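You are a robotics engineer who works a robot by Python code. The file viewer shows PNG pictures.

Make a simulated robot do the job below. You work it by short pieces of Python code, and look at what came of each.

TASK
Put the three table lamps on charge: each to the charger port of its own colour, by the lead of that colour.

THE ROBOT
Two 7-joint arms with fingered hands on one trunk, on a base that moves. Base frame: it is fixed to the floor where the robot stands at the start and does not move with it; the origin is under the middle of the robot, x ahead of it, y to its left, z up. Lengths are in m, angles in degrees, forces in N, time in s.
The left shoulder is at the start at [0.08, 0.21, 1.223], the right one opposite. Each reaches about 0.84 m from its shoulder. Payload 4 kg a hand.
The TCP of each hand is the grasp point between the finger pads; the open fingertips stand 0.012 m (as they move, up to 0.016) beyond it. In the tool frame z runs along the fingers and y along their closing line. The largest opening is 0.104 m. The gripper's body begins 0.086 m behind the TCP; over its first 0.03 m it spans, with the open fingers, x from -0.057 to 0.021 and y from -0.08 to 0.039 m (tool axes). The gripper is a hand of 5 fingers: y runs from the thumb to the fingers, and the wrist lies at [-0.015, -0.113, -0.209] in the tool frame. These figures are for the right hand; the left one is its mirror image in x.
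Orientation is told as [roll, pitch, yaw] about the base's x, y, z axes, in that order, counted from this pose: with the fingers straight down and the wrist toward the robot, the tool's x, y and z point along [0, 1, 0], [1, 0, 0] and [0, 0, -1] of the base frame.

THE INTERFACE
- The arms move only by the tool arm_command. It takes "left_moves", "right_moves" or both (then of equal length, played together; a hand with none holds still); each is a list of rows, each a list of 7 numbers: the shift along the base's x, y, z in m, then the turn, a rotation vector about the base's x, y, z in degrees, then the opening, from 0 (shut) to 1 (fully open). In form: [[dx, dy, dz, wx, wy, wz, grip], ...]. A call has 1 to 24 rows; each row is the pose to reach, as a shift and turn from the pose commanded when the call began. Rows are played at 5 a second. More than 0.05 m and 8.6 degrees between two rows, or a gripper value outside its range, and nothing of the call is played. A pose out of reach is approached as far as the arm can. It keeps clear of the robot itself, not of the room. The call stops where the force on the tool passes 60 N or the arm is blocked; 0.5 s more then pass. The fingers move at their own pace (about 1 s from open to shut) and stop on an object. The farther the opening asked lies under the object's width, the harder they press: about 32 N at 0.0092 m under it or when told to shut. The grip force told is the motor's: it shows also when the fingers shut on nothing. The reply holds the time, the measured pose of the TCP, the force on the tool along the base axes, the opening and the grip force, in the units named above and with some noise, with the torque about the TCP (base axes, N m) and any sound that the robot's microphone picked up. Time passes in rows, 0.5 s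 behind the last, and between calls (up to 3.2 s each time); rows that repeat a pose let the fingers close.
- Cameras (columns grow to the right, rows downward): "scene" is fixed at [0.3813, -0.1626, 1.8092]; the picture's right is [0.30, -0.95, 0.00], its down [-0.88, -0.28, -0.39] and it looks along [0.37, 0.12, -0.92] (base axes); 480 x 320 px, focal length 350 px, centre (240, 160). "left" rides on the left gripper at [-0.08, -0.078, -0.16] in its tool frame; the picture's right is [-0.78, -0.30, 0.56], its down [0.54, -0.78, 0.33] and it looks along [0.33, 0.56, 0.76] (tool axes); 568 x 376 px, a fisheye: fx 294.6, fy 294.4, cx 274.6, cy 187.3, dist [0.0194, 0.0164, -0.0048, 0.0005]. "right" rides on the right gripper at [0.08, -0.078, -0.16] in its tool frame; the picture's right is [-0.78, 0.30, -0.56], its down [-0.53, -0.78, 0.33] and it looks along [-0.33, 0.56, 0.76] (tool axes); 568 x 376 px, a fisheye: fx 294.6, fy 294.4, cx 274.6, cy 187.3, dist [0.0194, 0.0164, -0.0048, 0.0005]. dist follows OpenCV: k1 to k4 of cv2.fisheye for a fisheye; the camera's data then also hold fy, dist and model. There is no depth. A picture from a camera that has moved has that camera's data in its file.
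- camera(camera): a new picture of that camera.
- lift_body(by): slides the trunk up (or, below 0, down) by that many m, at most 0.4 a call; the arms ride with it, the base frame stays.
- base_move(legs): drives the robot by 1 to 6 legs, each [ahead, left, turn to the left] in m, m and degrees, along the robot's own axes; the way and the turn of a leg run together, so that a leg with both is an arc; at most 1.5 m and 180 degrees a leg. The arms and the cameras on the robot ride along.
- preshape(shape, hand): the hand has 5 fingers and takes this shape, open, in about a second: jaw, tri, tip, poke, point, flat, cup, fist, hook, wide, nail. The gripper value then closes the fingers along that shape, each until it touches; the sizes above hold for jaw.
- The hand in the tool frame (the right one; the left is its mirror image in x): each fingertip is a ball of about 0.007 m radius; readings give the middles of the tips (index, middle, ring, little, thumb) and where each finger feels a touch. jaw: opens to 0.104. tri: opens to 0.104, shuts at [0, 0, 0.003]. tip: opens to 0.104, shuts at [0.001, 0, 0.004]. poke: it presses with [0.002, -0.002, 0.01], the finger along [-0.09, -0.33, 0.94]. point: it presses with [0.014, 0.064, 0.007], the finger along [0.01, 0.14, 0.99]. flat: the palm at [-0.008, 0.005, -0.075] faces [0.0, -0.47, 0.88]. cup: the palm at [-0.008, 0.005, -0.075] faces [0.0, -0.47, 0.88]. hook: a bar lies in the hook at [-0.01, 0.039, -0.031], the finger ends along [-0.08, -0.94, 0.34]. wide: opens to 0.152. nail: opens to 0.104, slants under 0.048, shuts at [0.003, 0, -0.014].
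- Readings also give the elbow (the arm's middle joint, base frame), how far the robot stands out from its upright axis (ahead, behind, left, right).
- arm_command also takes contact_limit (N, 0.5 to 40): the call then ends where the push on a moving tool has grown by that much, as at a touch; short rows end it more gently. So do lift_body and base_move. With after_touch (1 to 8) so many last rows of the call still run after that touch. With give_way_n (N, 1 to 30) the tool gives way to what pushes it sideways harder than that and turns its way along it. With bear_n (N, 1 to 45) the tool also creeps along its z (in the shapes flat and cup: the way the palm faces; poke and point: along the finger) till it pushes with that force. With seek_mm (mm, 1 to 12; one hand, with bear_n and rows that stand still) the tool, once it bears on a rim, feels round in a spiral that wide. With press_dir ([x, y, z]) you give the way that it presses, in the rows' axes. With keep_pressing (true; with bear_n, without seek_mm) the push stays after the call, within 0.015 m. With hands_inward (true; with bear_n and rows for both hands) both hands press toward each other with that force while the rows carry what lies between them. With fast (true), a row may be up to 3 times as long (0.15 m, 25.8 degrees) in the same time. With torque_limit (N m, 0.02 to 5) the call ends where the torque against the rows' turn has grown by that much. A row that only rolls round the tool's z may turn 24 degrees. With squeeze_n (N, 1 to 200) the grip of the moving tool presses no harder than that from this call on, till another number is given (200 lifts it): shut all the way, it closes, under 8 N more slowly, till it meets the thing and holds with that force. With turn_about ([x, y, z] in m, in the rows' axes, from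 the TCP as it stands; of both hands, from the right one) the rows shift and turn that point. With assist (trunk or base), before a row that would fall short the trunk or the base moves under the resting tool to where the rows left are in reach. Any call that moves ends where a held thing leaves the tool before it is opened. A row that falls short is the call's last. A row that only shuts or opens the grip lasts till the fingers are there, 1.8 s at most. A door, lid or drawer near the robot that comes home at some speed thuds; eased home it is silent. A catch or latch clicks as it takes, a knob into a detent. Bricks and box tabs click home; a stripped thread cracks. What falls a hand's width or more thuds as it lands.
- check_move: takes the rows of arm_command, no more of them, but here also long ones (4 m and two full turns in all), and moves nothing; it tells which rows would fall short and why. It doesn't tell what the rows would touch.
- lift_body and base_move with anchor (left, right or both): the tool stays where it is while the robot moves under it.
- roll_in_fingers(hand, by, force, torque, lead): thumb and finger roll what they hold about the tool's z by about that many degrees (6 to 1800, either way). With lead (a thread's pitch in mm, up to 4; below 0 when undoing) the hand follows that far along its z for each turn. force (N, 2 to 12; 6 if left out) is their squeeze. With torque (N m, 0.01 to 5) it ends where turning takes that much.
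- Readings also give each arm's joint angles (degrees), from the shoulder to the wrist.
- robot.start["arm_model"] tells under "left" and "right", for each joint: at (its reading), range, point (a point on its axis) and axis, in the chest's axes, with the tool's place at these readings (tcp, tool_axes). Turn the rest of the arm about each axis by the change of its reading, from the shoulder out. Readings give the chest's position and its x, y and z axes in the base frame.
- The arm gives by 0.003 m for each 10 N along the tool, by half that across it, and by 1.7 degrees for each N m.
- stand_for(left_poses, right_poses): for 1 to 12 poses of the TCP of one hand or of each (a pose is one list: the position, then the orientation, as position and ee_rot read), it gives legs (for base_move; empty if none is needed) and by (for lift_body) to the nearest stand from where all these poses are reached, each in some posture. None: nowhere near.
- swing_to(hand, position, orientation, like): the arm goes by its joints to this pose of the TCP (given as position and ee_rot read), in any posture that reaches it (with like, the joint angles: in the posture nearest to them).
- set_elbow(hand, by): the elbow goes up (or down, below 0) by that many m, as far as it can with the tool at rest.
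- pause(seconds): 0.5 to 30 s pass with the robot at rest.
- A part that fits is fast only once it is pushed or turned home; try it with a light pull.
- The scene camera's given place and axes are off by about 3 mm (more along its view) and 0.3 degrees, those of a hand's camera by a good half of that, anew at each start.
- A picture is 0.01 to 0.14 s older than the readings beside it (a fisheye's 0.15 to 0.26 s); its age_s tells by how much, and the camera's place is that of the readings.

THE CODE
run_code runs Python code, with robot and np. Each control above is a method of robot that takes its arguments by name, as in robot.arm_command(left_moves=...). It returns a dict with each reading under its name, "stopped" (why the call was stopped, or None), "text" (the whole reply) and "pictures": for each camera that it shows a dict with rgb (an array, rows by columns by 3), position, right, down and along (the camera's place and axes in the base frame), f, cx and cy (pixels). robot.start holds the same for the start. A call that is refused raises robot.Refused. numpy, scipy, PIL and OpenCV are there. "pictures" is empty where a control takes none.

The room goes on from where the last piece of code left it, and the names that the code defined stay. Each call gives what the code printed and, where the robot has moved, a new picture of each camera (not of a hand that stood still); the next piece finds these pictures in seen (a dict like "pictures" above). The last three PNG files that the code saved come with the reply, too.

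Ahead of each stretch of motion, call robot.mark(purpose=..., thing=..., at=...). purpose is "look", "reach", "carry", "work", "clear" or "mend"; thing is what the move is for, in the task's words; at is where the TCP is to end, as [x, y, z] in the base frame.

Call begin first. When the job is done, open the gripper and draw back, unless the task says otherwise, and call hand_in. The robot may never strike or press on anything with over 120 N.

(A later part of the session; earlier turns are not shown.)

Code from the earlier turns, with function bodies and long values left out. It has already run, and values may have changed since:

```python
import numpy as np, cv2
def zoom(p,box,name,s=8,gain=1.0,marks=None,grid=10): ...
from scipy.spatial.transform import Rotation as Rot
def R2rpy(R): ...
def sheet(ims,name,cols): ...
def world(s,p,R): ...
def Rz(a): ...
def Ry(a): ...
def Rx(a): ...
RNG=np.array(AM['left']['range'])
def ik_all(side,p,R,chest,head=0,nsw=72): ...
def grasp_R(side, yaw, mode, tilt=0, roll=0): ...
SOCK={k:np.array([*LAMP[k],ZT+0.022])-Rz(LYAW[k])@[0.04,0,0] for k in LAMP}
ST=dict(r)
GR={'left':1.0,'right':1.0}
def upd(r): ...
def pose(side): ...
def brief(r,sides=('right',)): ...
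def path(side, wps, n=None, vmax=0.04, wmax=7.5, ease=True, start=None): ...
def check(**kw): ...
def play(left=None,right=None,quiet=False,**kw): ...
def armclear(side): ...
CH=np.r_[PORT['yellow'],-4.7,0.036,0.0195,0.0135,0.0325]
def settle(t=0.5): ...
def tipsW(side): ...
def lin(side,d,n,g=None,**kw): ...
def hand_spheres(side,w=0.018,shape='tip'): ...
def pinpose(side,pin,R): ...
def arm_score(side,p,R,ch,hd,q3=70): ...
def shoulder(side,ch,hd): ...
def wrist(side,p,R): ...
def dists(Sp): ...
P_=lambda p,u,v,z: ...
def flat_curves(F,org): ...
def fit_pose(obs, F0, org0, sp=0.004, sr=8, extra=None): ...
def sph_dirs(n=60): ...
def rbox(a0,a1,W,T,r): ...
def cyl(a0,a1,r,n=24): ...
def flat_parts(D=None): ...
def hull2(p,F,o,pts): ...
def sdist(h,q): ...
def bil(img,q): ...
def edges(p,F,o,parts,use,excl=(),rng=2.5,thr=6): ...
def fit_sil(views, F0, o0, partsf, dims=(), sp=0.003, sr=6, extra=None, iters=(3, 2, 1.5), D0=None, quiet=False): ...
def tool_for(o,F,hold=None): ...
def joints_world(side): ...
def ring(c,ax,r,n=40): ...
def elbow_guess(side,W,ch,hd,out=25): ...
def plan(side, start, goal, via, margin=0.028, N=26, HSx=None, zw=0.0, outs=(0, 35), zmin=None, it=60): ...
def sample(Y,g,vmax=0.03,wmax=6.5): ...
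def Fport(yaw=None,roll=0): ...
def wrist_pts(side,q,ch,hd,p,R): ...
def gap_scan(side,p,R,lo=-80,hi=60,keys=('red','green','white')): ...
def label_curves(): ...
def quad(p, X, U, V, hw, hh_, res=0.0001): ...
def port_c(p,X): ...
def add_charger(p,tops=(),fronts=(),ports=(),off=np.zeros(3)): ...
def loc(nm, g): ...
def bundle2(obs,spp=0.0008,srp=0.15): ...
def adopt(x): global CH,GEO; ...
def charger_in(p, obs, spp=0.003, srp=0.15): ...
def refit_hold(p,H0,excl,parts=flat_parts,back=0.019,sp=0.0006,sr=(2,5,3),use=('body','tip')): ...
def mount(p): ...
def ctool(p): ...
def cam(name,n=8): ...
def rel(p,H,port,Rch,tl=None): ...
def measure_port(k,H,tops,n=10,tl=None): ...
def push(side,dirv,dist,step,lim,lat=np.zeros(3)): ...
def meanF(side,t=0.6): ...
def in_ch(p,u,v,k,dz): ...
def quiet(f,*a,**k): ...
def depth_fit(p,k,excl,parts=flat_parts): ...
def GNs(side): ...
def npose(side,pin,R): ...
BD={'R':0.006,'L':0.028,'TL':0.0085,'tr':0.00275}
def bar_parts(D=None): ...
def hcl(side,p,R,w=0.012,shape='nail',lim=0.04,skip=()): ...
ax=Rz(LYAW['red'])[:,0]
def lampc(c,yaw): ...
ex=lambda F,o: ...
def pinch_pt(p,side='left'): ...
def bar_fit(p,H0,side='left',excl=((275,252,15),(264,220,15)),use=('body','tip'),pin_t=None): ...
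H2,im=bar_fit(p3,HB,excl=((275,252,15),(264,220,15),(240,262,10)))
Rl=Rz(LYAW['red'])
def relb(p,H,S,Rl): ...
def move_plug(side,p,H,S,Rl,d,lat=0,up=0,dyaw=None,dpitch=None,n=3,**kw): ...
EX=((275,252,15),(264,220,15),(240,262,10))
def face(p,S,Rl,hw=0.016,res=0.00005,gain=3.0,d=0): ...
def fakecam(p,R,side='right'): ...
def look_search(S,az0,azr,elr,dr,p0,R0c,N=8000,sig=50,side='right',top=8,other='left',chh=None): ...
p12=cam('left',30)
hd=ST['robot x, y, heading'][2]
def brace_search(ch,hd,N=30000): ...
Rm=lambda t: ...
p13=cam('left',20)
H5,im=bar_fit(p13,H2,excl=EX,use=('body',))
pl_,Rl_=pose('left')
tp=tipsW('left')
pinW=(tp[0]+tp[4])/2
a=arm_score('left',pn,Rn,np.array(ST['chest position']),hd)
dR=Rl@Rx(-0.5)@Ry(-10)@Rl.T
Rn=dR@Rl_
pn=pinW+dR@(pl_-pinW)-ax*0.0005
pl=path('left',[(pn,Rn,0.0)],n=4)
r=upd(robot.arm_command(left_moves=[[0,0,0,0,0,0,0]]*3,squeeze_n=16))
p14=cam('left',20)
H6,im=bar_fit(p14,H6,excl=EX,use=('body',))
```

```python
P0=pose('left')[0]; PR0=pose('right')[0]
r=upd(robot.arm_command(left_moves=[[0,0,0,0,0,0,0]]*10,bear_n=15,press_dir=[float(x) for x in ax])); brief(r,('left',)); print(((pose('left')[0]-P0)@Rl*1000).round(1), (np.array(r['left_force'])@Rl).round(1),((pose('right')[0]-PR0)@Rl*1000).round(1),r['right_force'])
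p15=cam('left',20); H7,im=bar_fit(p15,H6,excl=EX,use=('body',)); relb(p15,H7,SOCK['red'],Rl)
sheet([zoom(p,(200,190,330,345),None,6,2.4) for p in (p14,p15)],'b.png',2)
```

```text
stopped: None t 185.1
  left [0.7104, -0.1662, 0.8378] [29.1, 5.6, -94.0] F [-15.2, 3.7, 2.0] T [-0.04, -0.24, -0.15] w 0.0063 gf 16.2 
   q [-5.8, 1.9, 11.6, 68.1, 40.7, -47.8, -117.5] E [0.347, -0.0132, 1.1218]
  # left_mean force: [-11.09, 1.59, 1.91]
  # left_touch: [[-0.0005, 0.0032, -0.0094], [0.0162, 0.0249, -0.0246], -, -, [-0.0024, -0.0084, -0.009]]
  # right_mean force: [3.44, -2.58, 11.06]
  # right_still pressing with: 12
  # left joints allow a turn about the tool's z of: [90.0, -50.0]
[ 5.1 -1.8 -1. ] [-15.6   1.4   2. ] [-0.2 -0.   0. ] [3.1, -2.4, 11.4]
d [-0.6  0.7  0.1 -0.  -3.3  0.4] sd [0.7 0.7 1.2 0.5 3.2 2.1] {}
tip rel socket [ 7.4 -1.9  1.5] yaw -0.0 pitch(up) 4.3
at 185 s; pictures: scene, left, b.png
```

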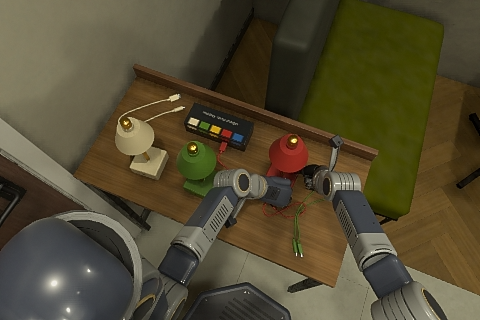

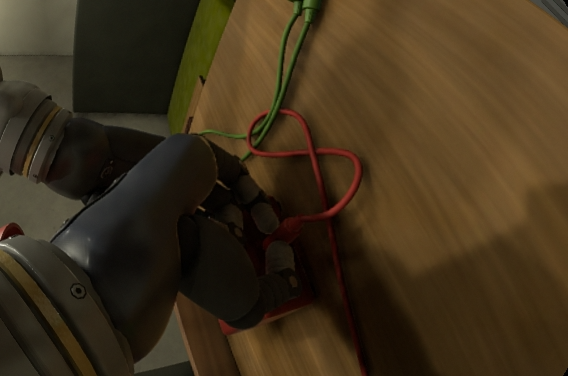

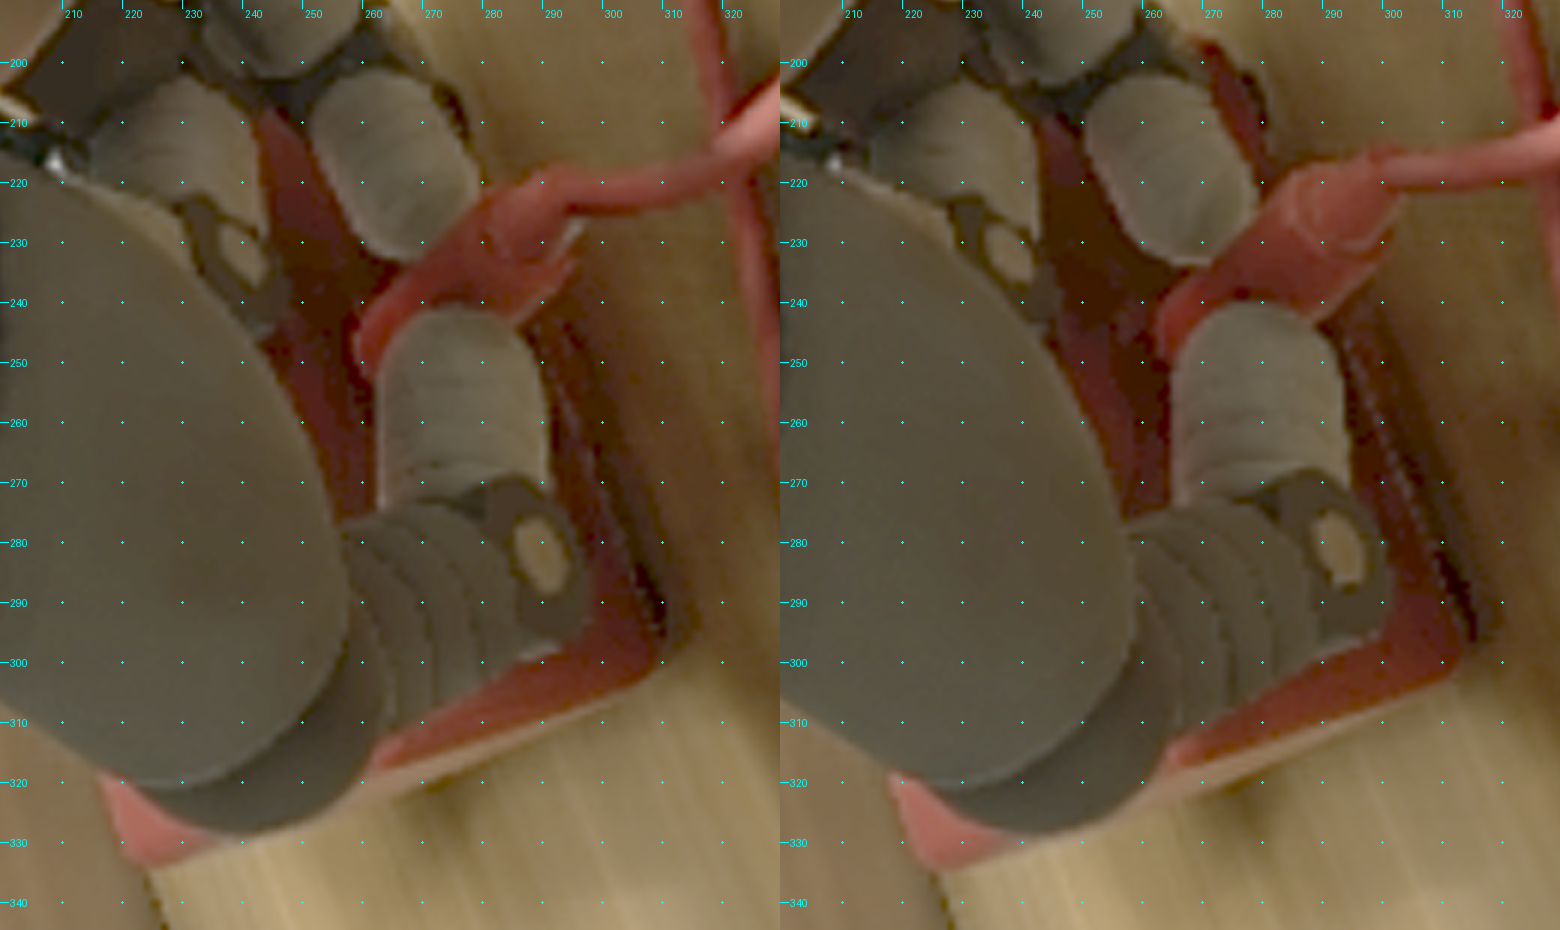

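```python
print(ST['left_force'])
r=lin('left',-ax*0.0075+[0,0,-0.0015],2); f=meanF('left'); print(ST['left_touch'])
p16=cam('left',20)
# plug assumed fixed in the lamp since p14
oW=p14['tool'][0]+p14['tool'][1]@H6[1]; FW=p14['tool'][1]@H6[0]
F,o,D,ims=fit_sil([(p16,('body',),EX)],FW,oW,bar_parts,D0=BD,sp=0.003,sr=0.7,extra=lambda F,o:np.r_[((o-oW)@Rl)[1:]/0.0007],iters=(3,2,1.5)); print(((o-oW)@Rl*1000).round(1))
tp=tipsW('left'); print((((tp[0]+tp[4])/2-o)@Rl*1000).round(1))
sheet([zoom(p14,(200,190,330,345),None,5,2.4),zoom(p16,(200,190,330,345),None,5,2.4),ims[0]],'b.png',3)
```

```text
[-15.2, 3.7, 2.0]
mean F (ahead,left,up) [-4.32 -0.62  2.25] T [0.01, -0.03, 0.0] 0.0059
[[0.0002, 0.003, -0.0087], [0.0127, 0.026, -0.0251], None, None, [-0.0005, -0.0094, -0.0076]]
d [-0.7  0.7  0.2 -0.  -0.8 -0.9] sd [0.8 0.4 0.5 0.7 0.6 0.6] {}
[-0.8  0.6  0.2]
[-10.8   0.1   4.4]
at 187 s; pictures: scene, b.png
```

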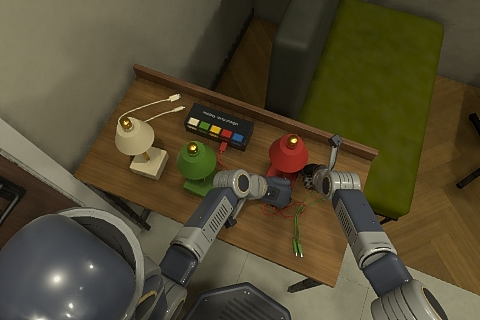

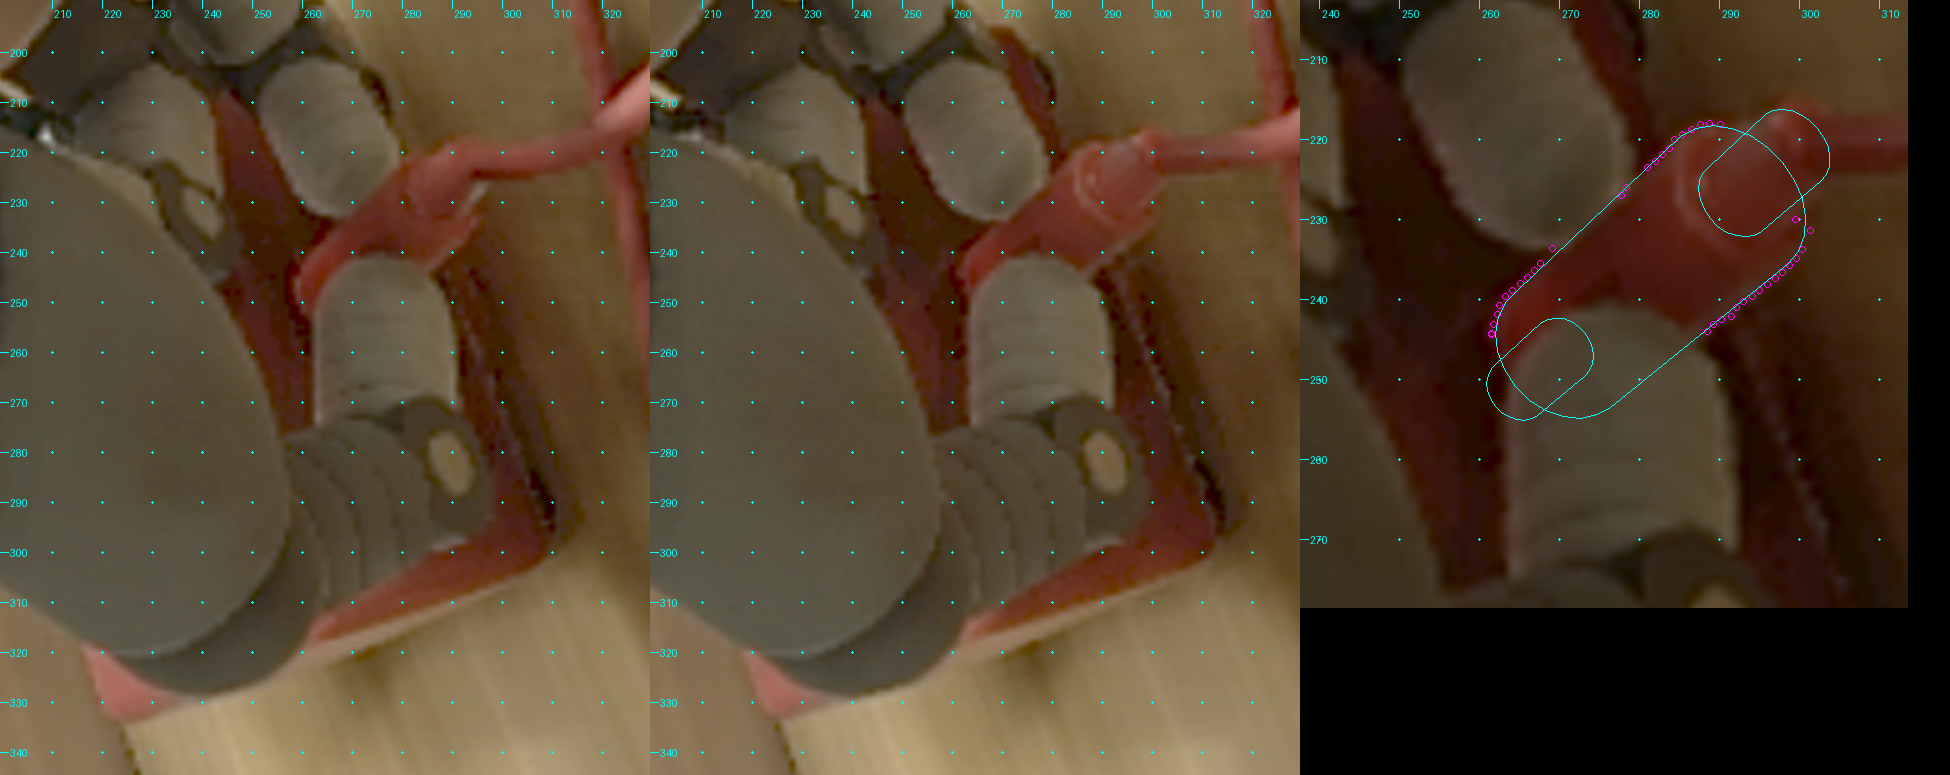

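```python
oW2=(o+oW)/2; pt,Rt=p16['tool']; pinT=np.array([-0.0022,-0.0005,-0.0135]); cur=pt+Rt@pinT; print(((cur-oW2)@Rl*1000).round(1))
d=(oW2-ax*0.0345)-cur
rws=[[*map(float,v),0,0,0,g] for v,g in ((-ax*0.001,0.17),(d*0.5,0.17),(d,0.17),(d,0.17))]
r=upd(robot.arm_command(left_moves=rws)); GR['left']=0.17; brief(r,('left',)); settle()
p17=cam('left',20); pt,Rt=p17['tool']
F,o,D,ims=fit_sil([(p17,('body',),((275,257,15),(262,214,15)))],FW,oW2,bar_parts,D0=BD,sp=0.003,sr=2,extra=lambda F,o:np.r_[((o-oW2)@Rl)[1:]/0.001],iters=(3,2,1.5)); print(((o-oW2)@Rl*1000).round(1), ((pt+Rt@pinT-o)@Rl*1000).round(1))
sheet([zoom(p17,(200,190,330,345),None,5,2.4),ims[0]],'b.png',2)
```

```text
[-8.1 -2.7  3.8]
stopped: None t 187.9
  left [0.6858, -0.1582, 0.8345] [29.3, 5.6, -93.4] F [-0.1, -0.2, 0.2] T [-0.01, -0.03, 0.0] w 0.0179 gf 0.0 
   q [-6.2, -3.5, 11.0, 72.4, 42.4, -46.0, -117.6] E [0.3178, -0.004, 1.1237]
  # right_still pressing with: 12
  # left joints allow a turn about the tool's z of: [100.0, -40.0]
d [ 1.5  0.   0.3  0.1 -0.2 -1.2] sd [1.5 0.6 0.7 2.  1.6 1.1] {}
[1.5 0.2 0.3] [-33.4   0.9   1.1]
at 188 s; pictures: scene, left, b.png
```

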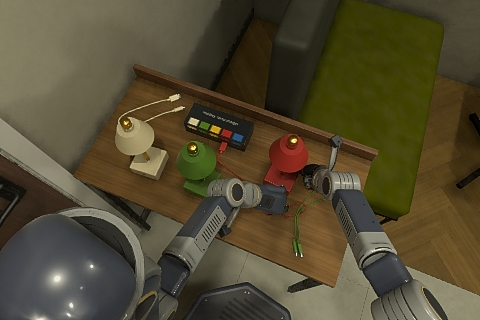

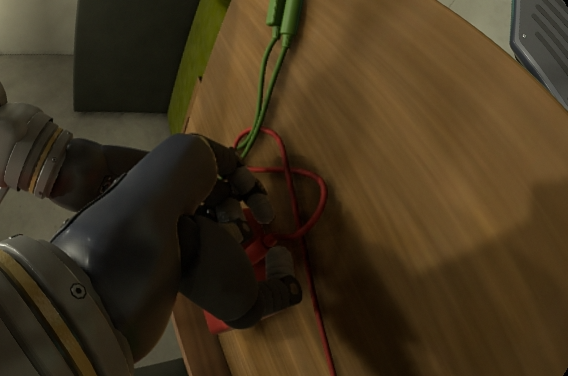

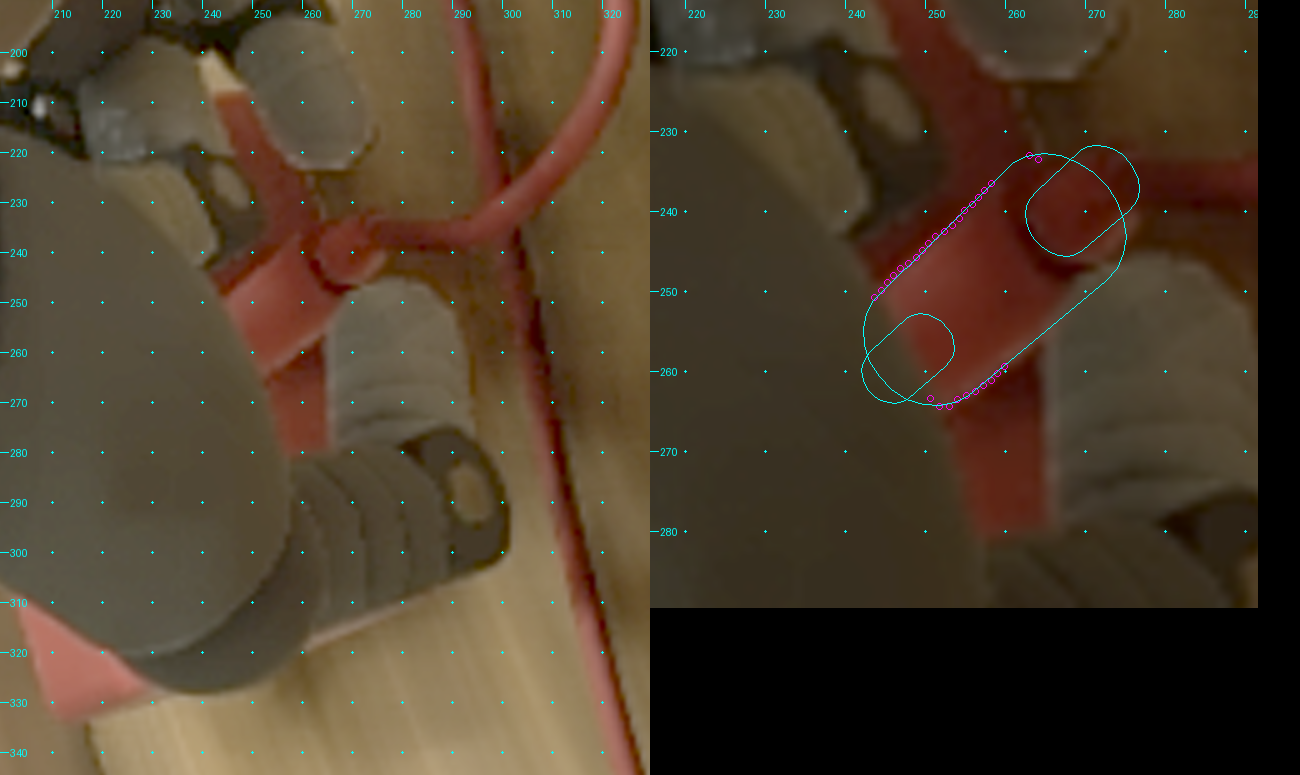

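```python
r=upd(robot.arm_command(left_moves=[[0,0,-0.0005,0,0,0,0],[0,0,-0.0005,0,0,0,0]],squeeze_n=7)); GR['left']=0; brief(r,('left',))
p18=cam('left',10)
P0=pose('left')[0]; PR0=pose('right')[0]
r=upd(robot.arm_command(left_moves=[[0,0,0,0,0,0,0]]*5,bear_n=5,press_dir=[float(x) for x in ax],squeeze_n=16)); brief(r,('left',)); print(((pose('left')[0]-P0)@Rl*1000).round(1), (np.array(r['left_force'])@Rl).round(1))
p19=cam('left',10)
sheet([zoom(p,(200,190,330,345),None,6,2.4) for p in (p18,p19)],'b.png',2)
```

```text
stopped: None t 190.1
  left [0.6854, -0.1587, 0.8341] [29.2, 5.5, -93.4] F [-2.2, 0.1, 0.2] T [0.01, -0.04, -0.02] w 0.0019 gf 7.1 
   q [-6.2, -3.5, 11.0, 72.3, 42.4, -46.0, -117.7] E [0.3178, -0.004, 1.1237]
  # left_touch: [[0.0001, 0.0028, -0.0084], -, -, -, [-0.0019, -0.0029, -0.0118]]
  # right_still pressing with: 12
  # left joints allow a turn about the tool's z of: [100.0, -40.0]
stopped: None t 191.2
  left [0.6859, -0.1578, 0.8326] [29.0, 5.6, -93.6] F [-5.2, 0.1, -0.6] T [0.02, 0.02, -0.02] w 0.0013 gf 16.3 
   q [-6.1, -3.2, 11.1, 71.9, 42.3, -46.3, -117.8] E [0.3219, -0.0049, 1.1233]
  # left_mean force: [-3.91, 0.47, 0.01]
  # left_touch: [[-0.0008, 0.0024, -0.0114], -, -, -, [-0.0008, -0.0032, -0.0122]]
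  # right_mean force: [5.16, -1.99, 11.28]
  # right_still pressing with: 12
  # left joints allow a turn about the tool's z of: [100.0, -40.0]
[ 0.4  1.  -1.5] [-5.2 -0.7 -0.6]
at 191 s; pictures: scene, left, b.png
```

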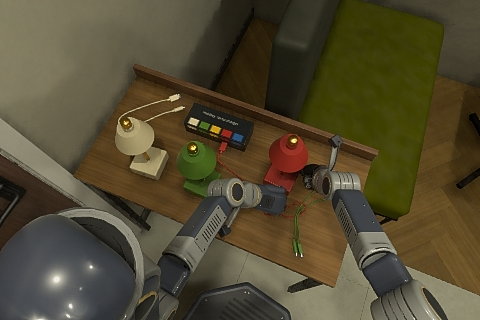

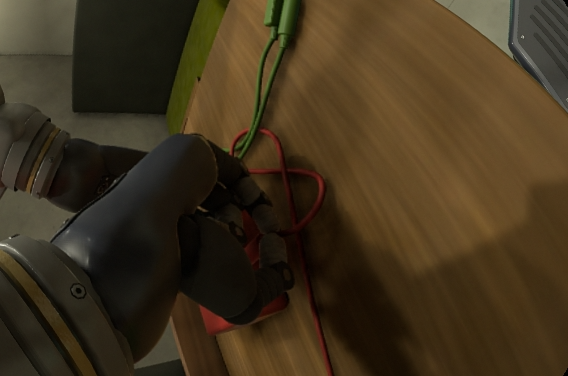

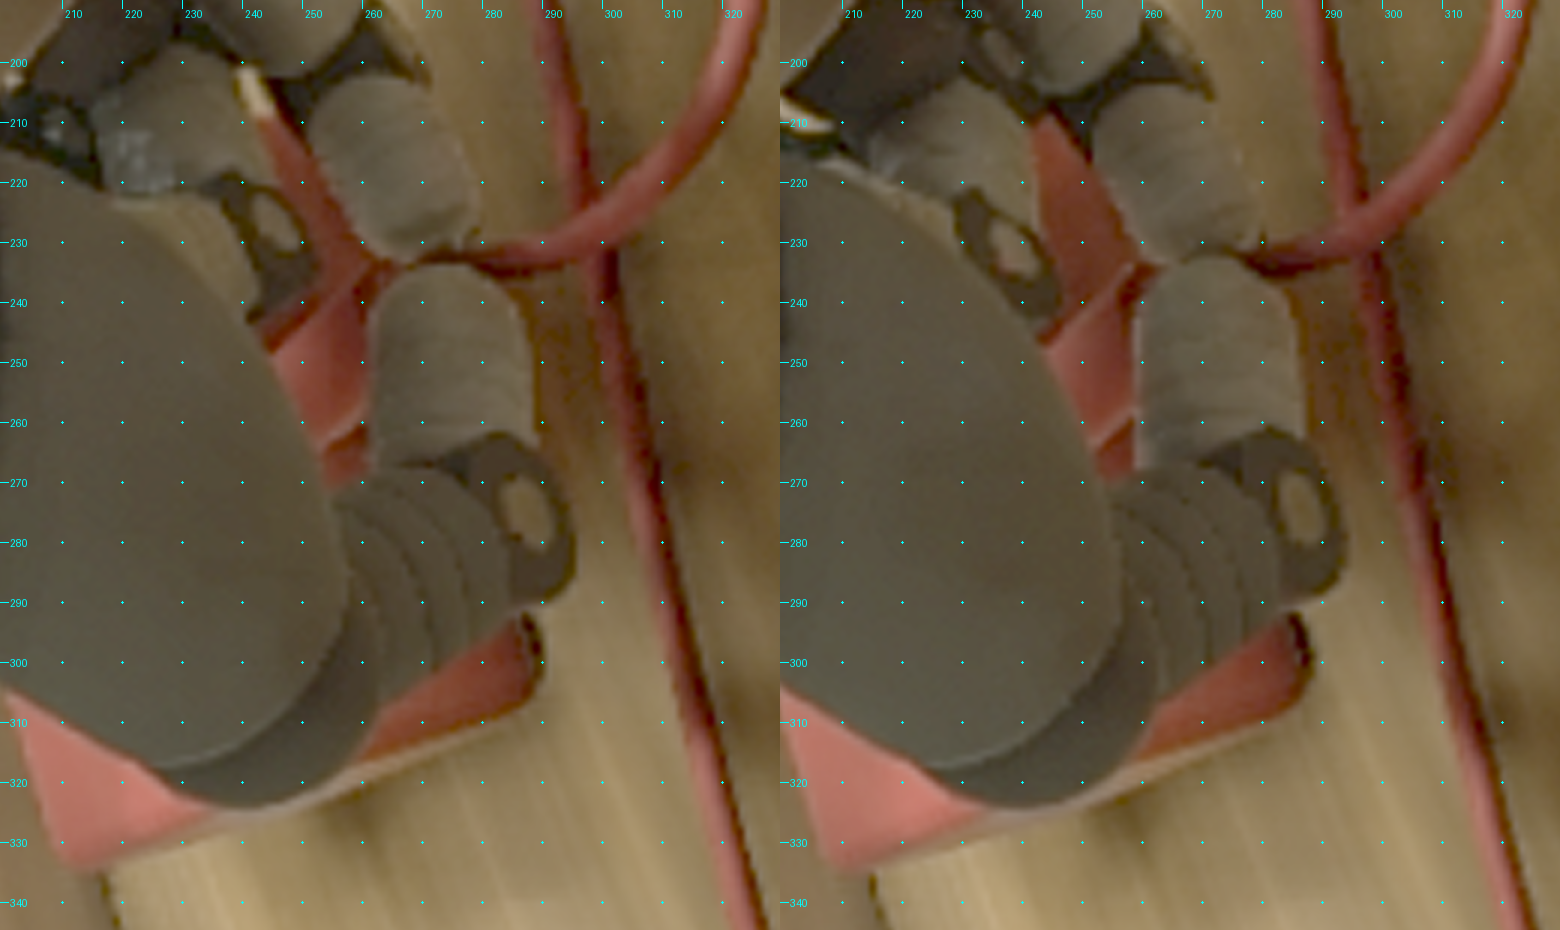

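```python
P0=pose('left')[0]; PR0=pose('right')[0]
rws=[[0,0,0.002*min(1,(i+1)/5),0,0,0,0] for i in range(11)]
r=upd(robot.arm_command(left_moves=rws,bear_n=18,press_dir=[float(x) for x in ax])); brief(r,('left',)); print(((pose('left')[0]-P0)@Rl*1000).round(1), (np.array(r['left_force'])@Rl).round(1),((pose('right')[0]-PR0)@Rl*1000).round(1),r['right_force'])
p20=cam('left',20)
sheet([zoom(p,(200,190,330,345),None,6,2.4) for p in (p19,p20)],'b.png',2)
```

```text
stopped: None t 193.7
  left [0.6899, -0.1582, 0.832] [28.5, 5.8, -94.0] F [-19.1, 2.8, 0.1] T [-0.04, -0.11, -0.08] w 0.0031 gf 15.9 
   q [-5.9, -1.5, 11.3, 70.4, 41.7, -47.3, -117.8] E [0.3304, -0.0071, 1.1241]
  # left_mean force: [-17.12, 2.97, -0.09]
  # left_touch: [[-0.0019, 0.0019, -0.0122], -, -, -, [-0.0036, -0.0028, -0.0144]]
  # right_mean force: [5.71, -1.6, 11.75]
  # right_still pressing with: 12
  # right_touch: [[-0.001, 0.0026, 0.0031], -, -, -, -]
  # left joints allow a turn about the tool's z of: [100.0, -40.0]
  # heard: snap
[ 4.   0.2 -0.6] [-19.3  -0.1   0.1] [ 0.3  1.3 -1.5] [4.5, -2.1, 11.4]
at 194 s; pictures: scene, left, b.png
```

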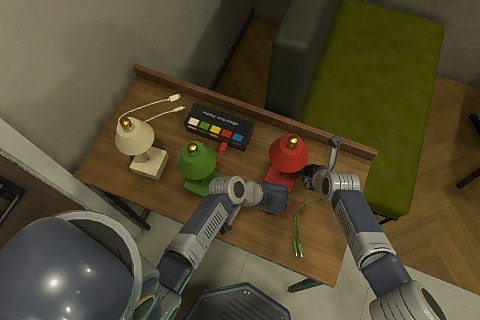

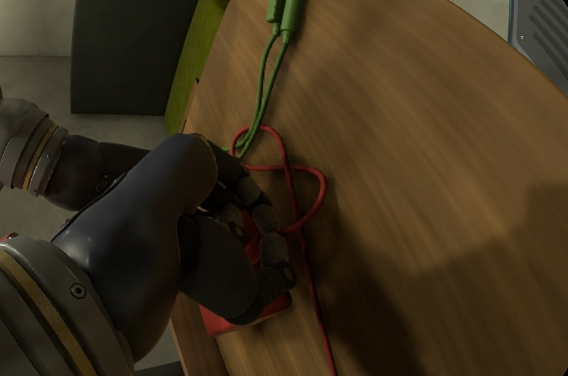

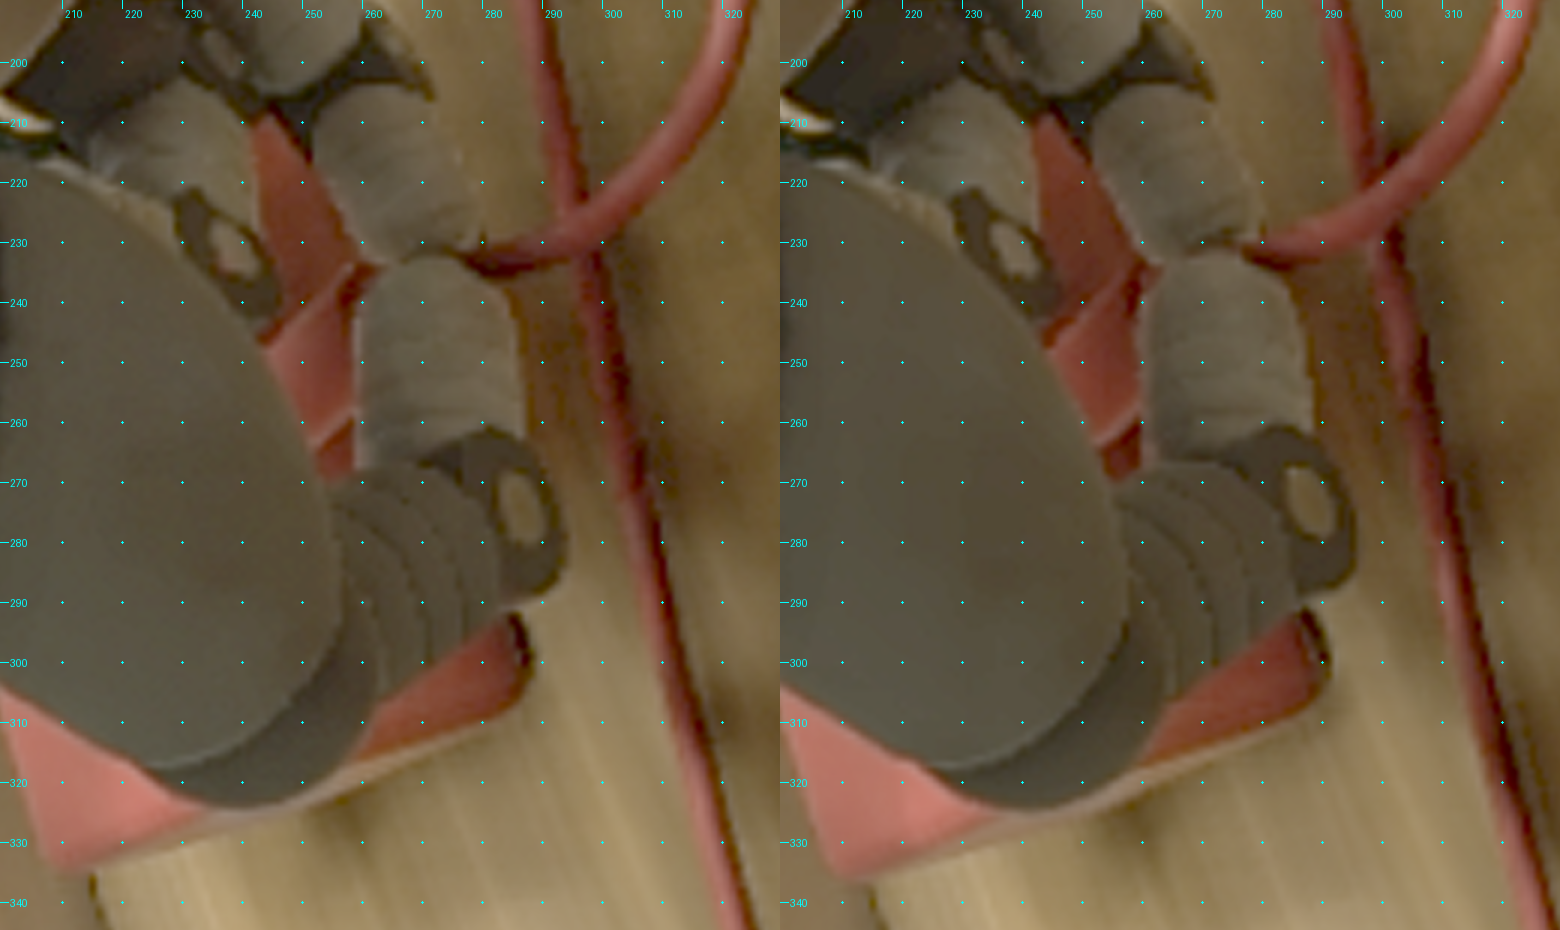

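```python
P0=pose('left')[0]
r=lin('left',-ax*0.0115+[0,0,-0.002],3); f=meanF('left',0.5); print(((pose('left')[0]-P0)@Rl*1000).round(1),[l for l in r['text'].split('\n') if 'heard' in l])
p21=cam('left',10)
sheet([zoom(p,(200,190,330,345),None,6,2.4) for p in (p20,p21)],'b.png',2)
```

```text
mean F (ahead,left,up) [-3.23 -0.39 -0.49] T [-0.05, 0.01, 0.0] 0.0018
[-1.  -0.5  1.4] []
at 195 s; pictures: scene, b.png
```

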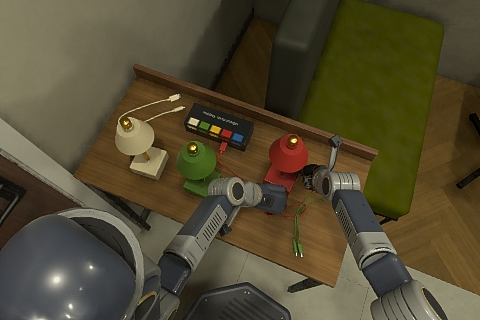

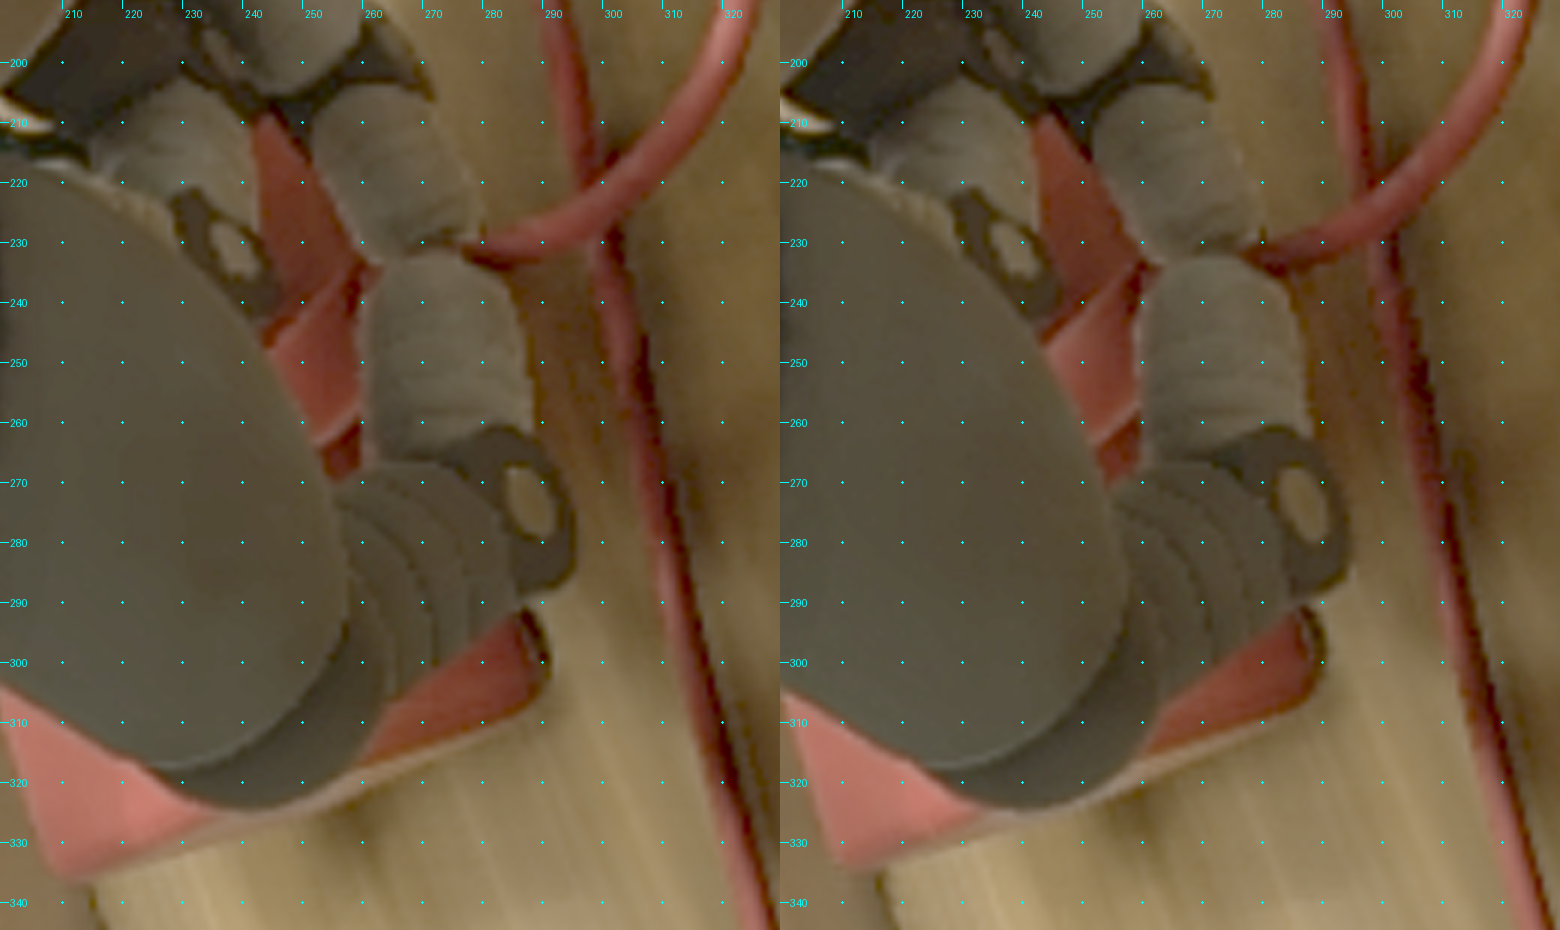

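```python
P0=pose('left')[0]
r=lin('left',-ax*0.0045,2); f=meanF('left',0.5); print(((pose('left')[0]-P0)@Rl*1000).round(1),[l for l in r['text'].split('\n') if 'heard' in l])
p22=cam('left',10)
sheet([zoom(p,(200,190,330,345),None,6,2.4) for p in (p21,p22)],'b.png',2)
```

```text
mean F (ahead,left,up) [ 2.51 -0.61  0.41] T [0.01, 0.09, -0.04] 0.0004
[-2.2  2.8  0.1] []
at 196 s; pictures: scene, b.png
```

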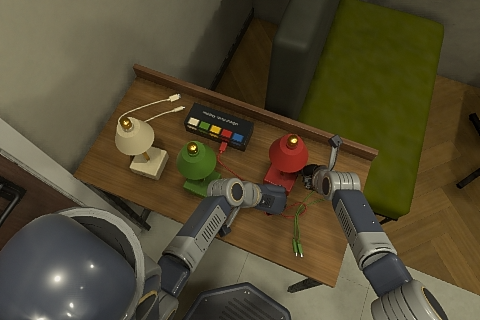

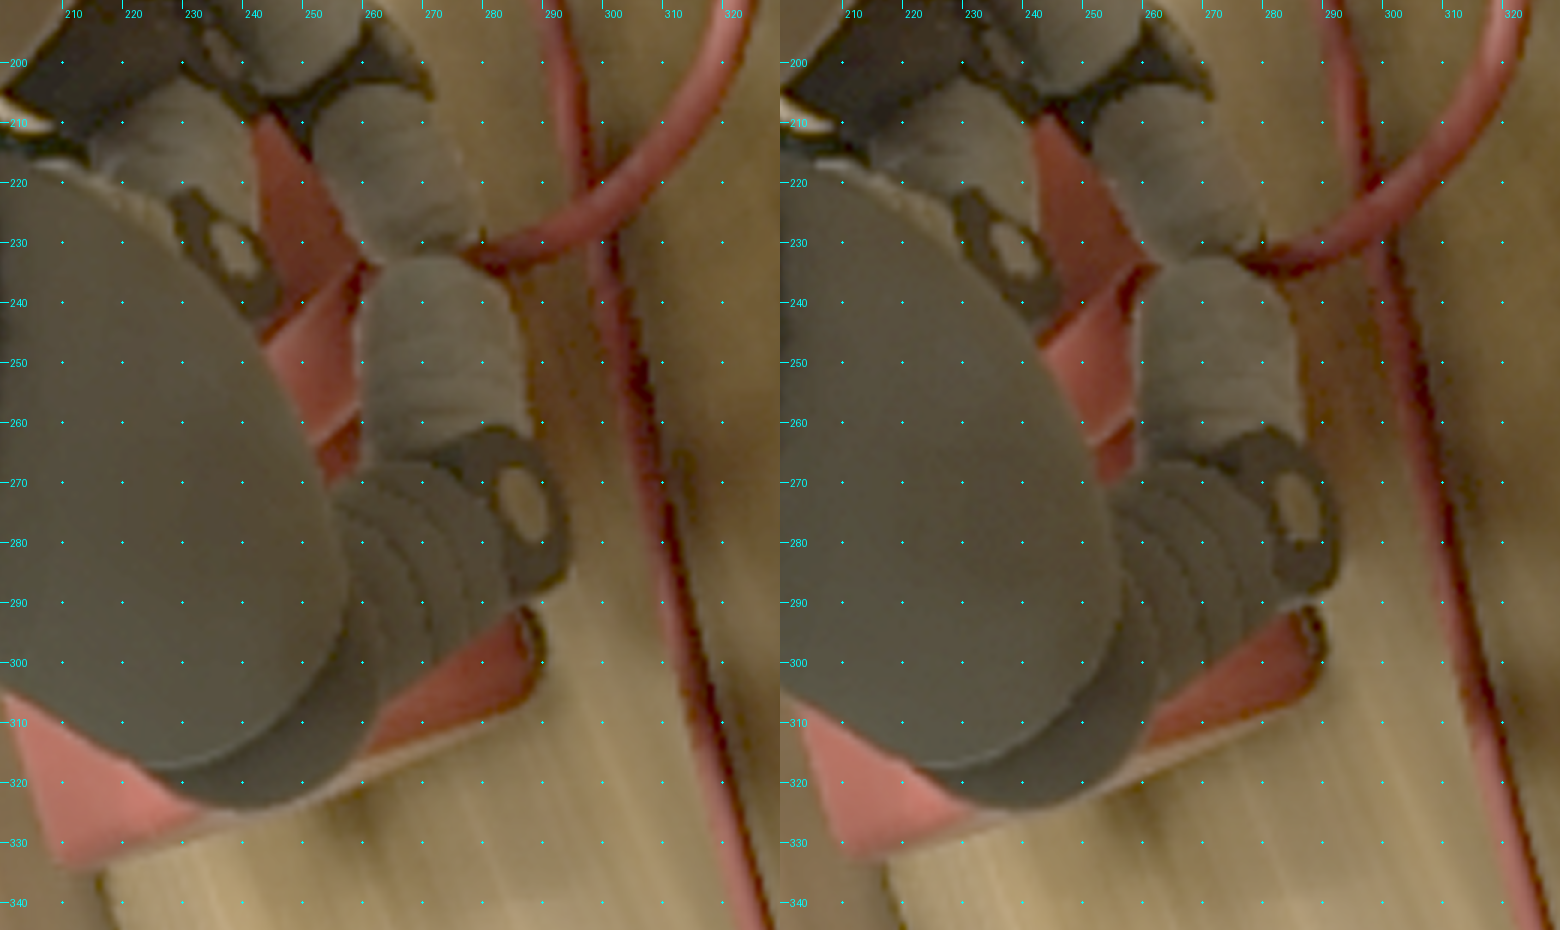

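```python
import time
CH[0]+=0.0027; CH[3]=-3.9
Rc=Rz(CH[3]); cf=Rc[:,0]; cl=Rc[:,1]
PORT={k:CH[:3]+cl*0.036*(2-i) for i,k in enumerate(['white','green','yellow','red','blue'])}; print(PORT)
print(ST['stands out'],ST['trunk travel left (down, up)'])
def armsph(S,E,W):
    t=np.linspace(0,1,9)[:,None]; return np.r_[np.c_[S+(E-S)*t,np.full(9,0.05)],np.c_[E+(W-E)*t,np.interp(t[:,0],[0,0.3,0.8,1],[0.05,0.042,0.036,0.042])]]
def arm_eval(side,p,R,ch,hd,q3=55,q6max=-10):
    W=wrist(side,p,R); S=shoulder(side,ch,hd)
    if np.linalg.norm(W-S)>0.578: return None
    Q,E,SW=ik_all(side,p,R,ch,hd,nsw=36)
    if len(Q)==0: return None
    lim=np.minimum(Q-RNG[:,0],RNG[:,1]-Q).min(1); m=(Q[:,5]<q6max)&(np.abs(Q[:,2])<q3)&(Q[:,1]>-8)&(lim>8)
    if not m.any(): return None
    i=np.where(m)[0][(np.abs(Q[m][:,2])).argmin()]; A=armsph(S,E[i],W); c=min(v.min() for v in dists(A).values())
    return c,Q[i],A
def press_cands(side,pin,yaw,shape='tip',modes='il',tilts=range(-30,61,10),rolls=range(-30,31,10),cmin=0.008):
    o=[]; H=hand_spheres(side,0.006,shape)
    for m in modes:
        for t in tilts:
            for ro in rolls:
                R=grasp_R(side,yaw,m,t,ro); p=pinpose(side,pin,R) if shape=='tip' else npose(side,pin,R); Sp=world(H,p,R); c=min(v.min() for v in dists(Sp).values())
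                if c>cmin: o.append((c,p,R,Sp,(m,t,ro)))
    return o
def brace_cands(side,pts,key,n=1500,cmin=0.012,seed=0,zmax=-0.5):
    H=hand_spheres(side,0.002,'tip'); o=[]; rng=np.random.default_rng(seed)
    for R in Rot.random(n*4,random_state=seed).as_matrix():
        if R[2,2]>zmax or (R@[0,-0.1135,-0.2093])[0]>0.02: continue
        c0=pts[rng.integers(len(pts))]; p=pinpose(side,c0+[0,0,0.007+0.007*abs(R[2,1])],R); Sp=world(H,p,R); D=dists(Sp)
        if np.delete(D[key],[0,1,2,12,13,14]).min()<0.002: continue
        c=min(v.min() for k,v in D.items() if k!=key)
        if c>cmin: o.append((c,p,R,Sp,c0))
    return o
CT=CH[2]+0.0322
cpts=[CH[:3]*[1,1,0]+[0,0,CT]+cf*a+cl*b for a in (0.02,0.04,0.06) for b in (-0.08,-0.05,-0.02,0.02,0.05,0.08)]
t0=time.time()
PC={(s,k):press_cands(s,PORT[k]-cf*0.035,CH[3]) for s in ('left','right') for k in ('white','green','red')}
for k,v in PC.items(): print(k,len(v),[(x[4],int(x[0]*1000)) for x in sorted(v,key=lambda a:-a[0])[:40:5]])
BC={s:brace_cands(s,cpts,'charger') for s in ('left','right')}; print({k:len(v) for k,v in BC.items()},time.time()-t0)
```

```text
{'white': array([0.818 , 0.131 , 0.8448]), 'green': array([0.8155, 0.095 , 0.8448]), 'yellow': array([0.8131, 0.0591, 0.8448]), 'red': array([0.8106, 0.0232, 0.8448]), 'blue': array([ 0.8082, -0.0127,  0.8448])}
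[0.585, 0.27, 0.296, 0.292] [-0.797, 0.043]
('left', 'white') 21 [(('i', 0, -10), 15), (('i', -10, 0), 13), (('i', 0, -30), 11), (('i', 0, 30), 10), (('i', 0, 0), 8)]
('left', 'green') 14 [(('i', -10, 10), 14), (('i', 10, -30), 12), (('i', 0, -10), 9)]
('left', 'red') 7 [(('i', 10, 0), 15), (('i', 0, -20), 8)]
('right', 'white') 22 [(('i', 0, 10), 15), (('i', 0, -20), 12), (('i', -20, -30), 11), (('i', -10, 10), 10), (('i', 0, 0), 8)]
('right', 'green') 16 [(('i', 0, 10), 15), (('i', -10, 0), 12), (('l', 30, 30), 11), (('i', -10, 20), 8)]
('right', 'red') 19 [(('l', 20, 0), 16), (('i', -10, 0), 12), (('l', 30, 30), 11), (('i', 0, -30), 8)]
{'left': 355, 'right': 358} 5.580734968185425
at 196 s; pictures: none, as the robot has not moved
```

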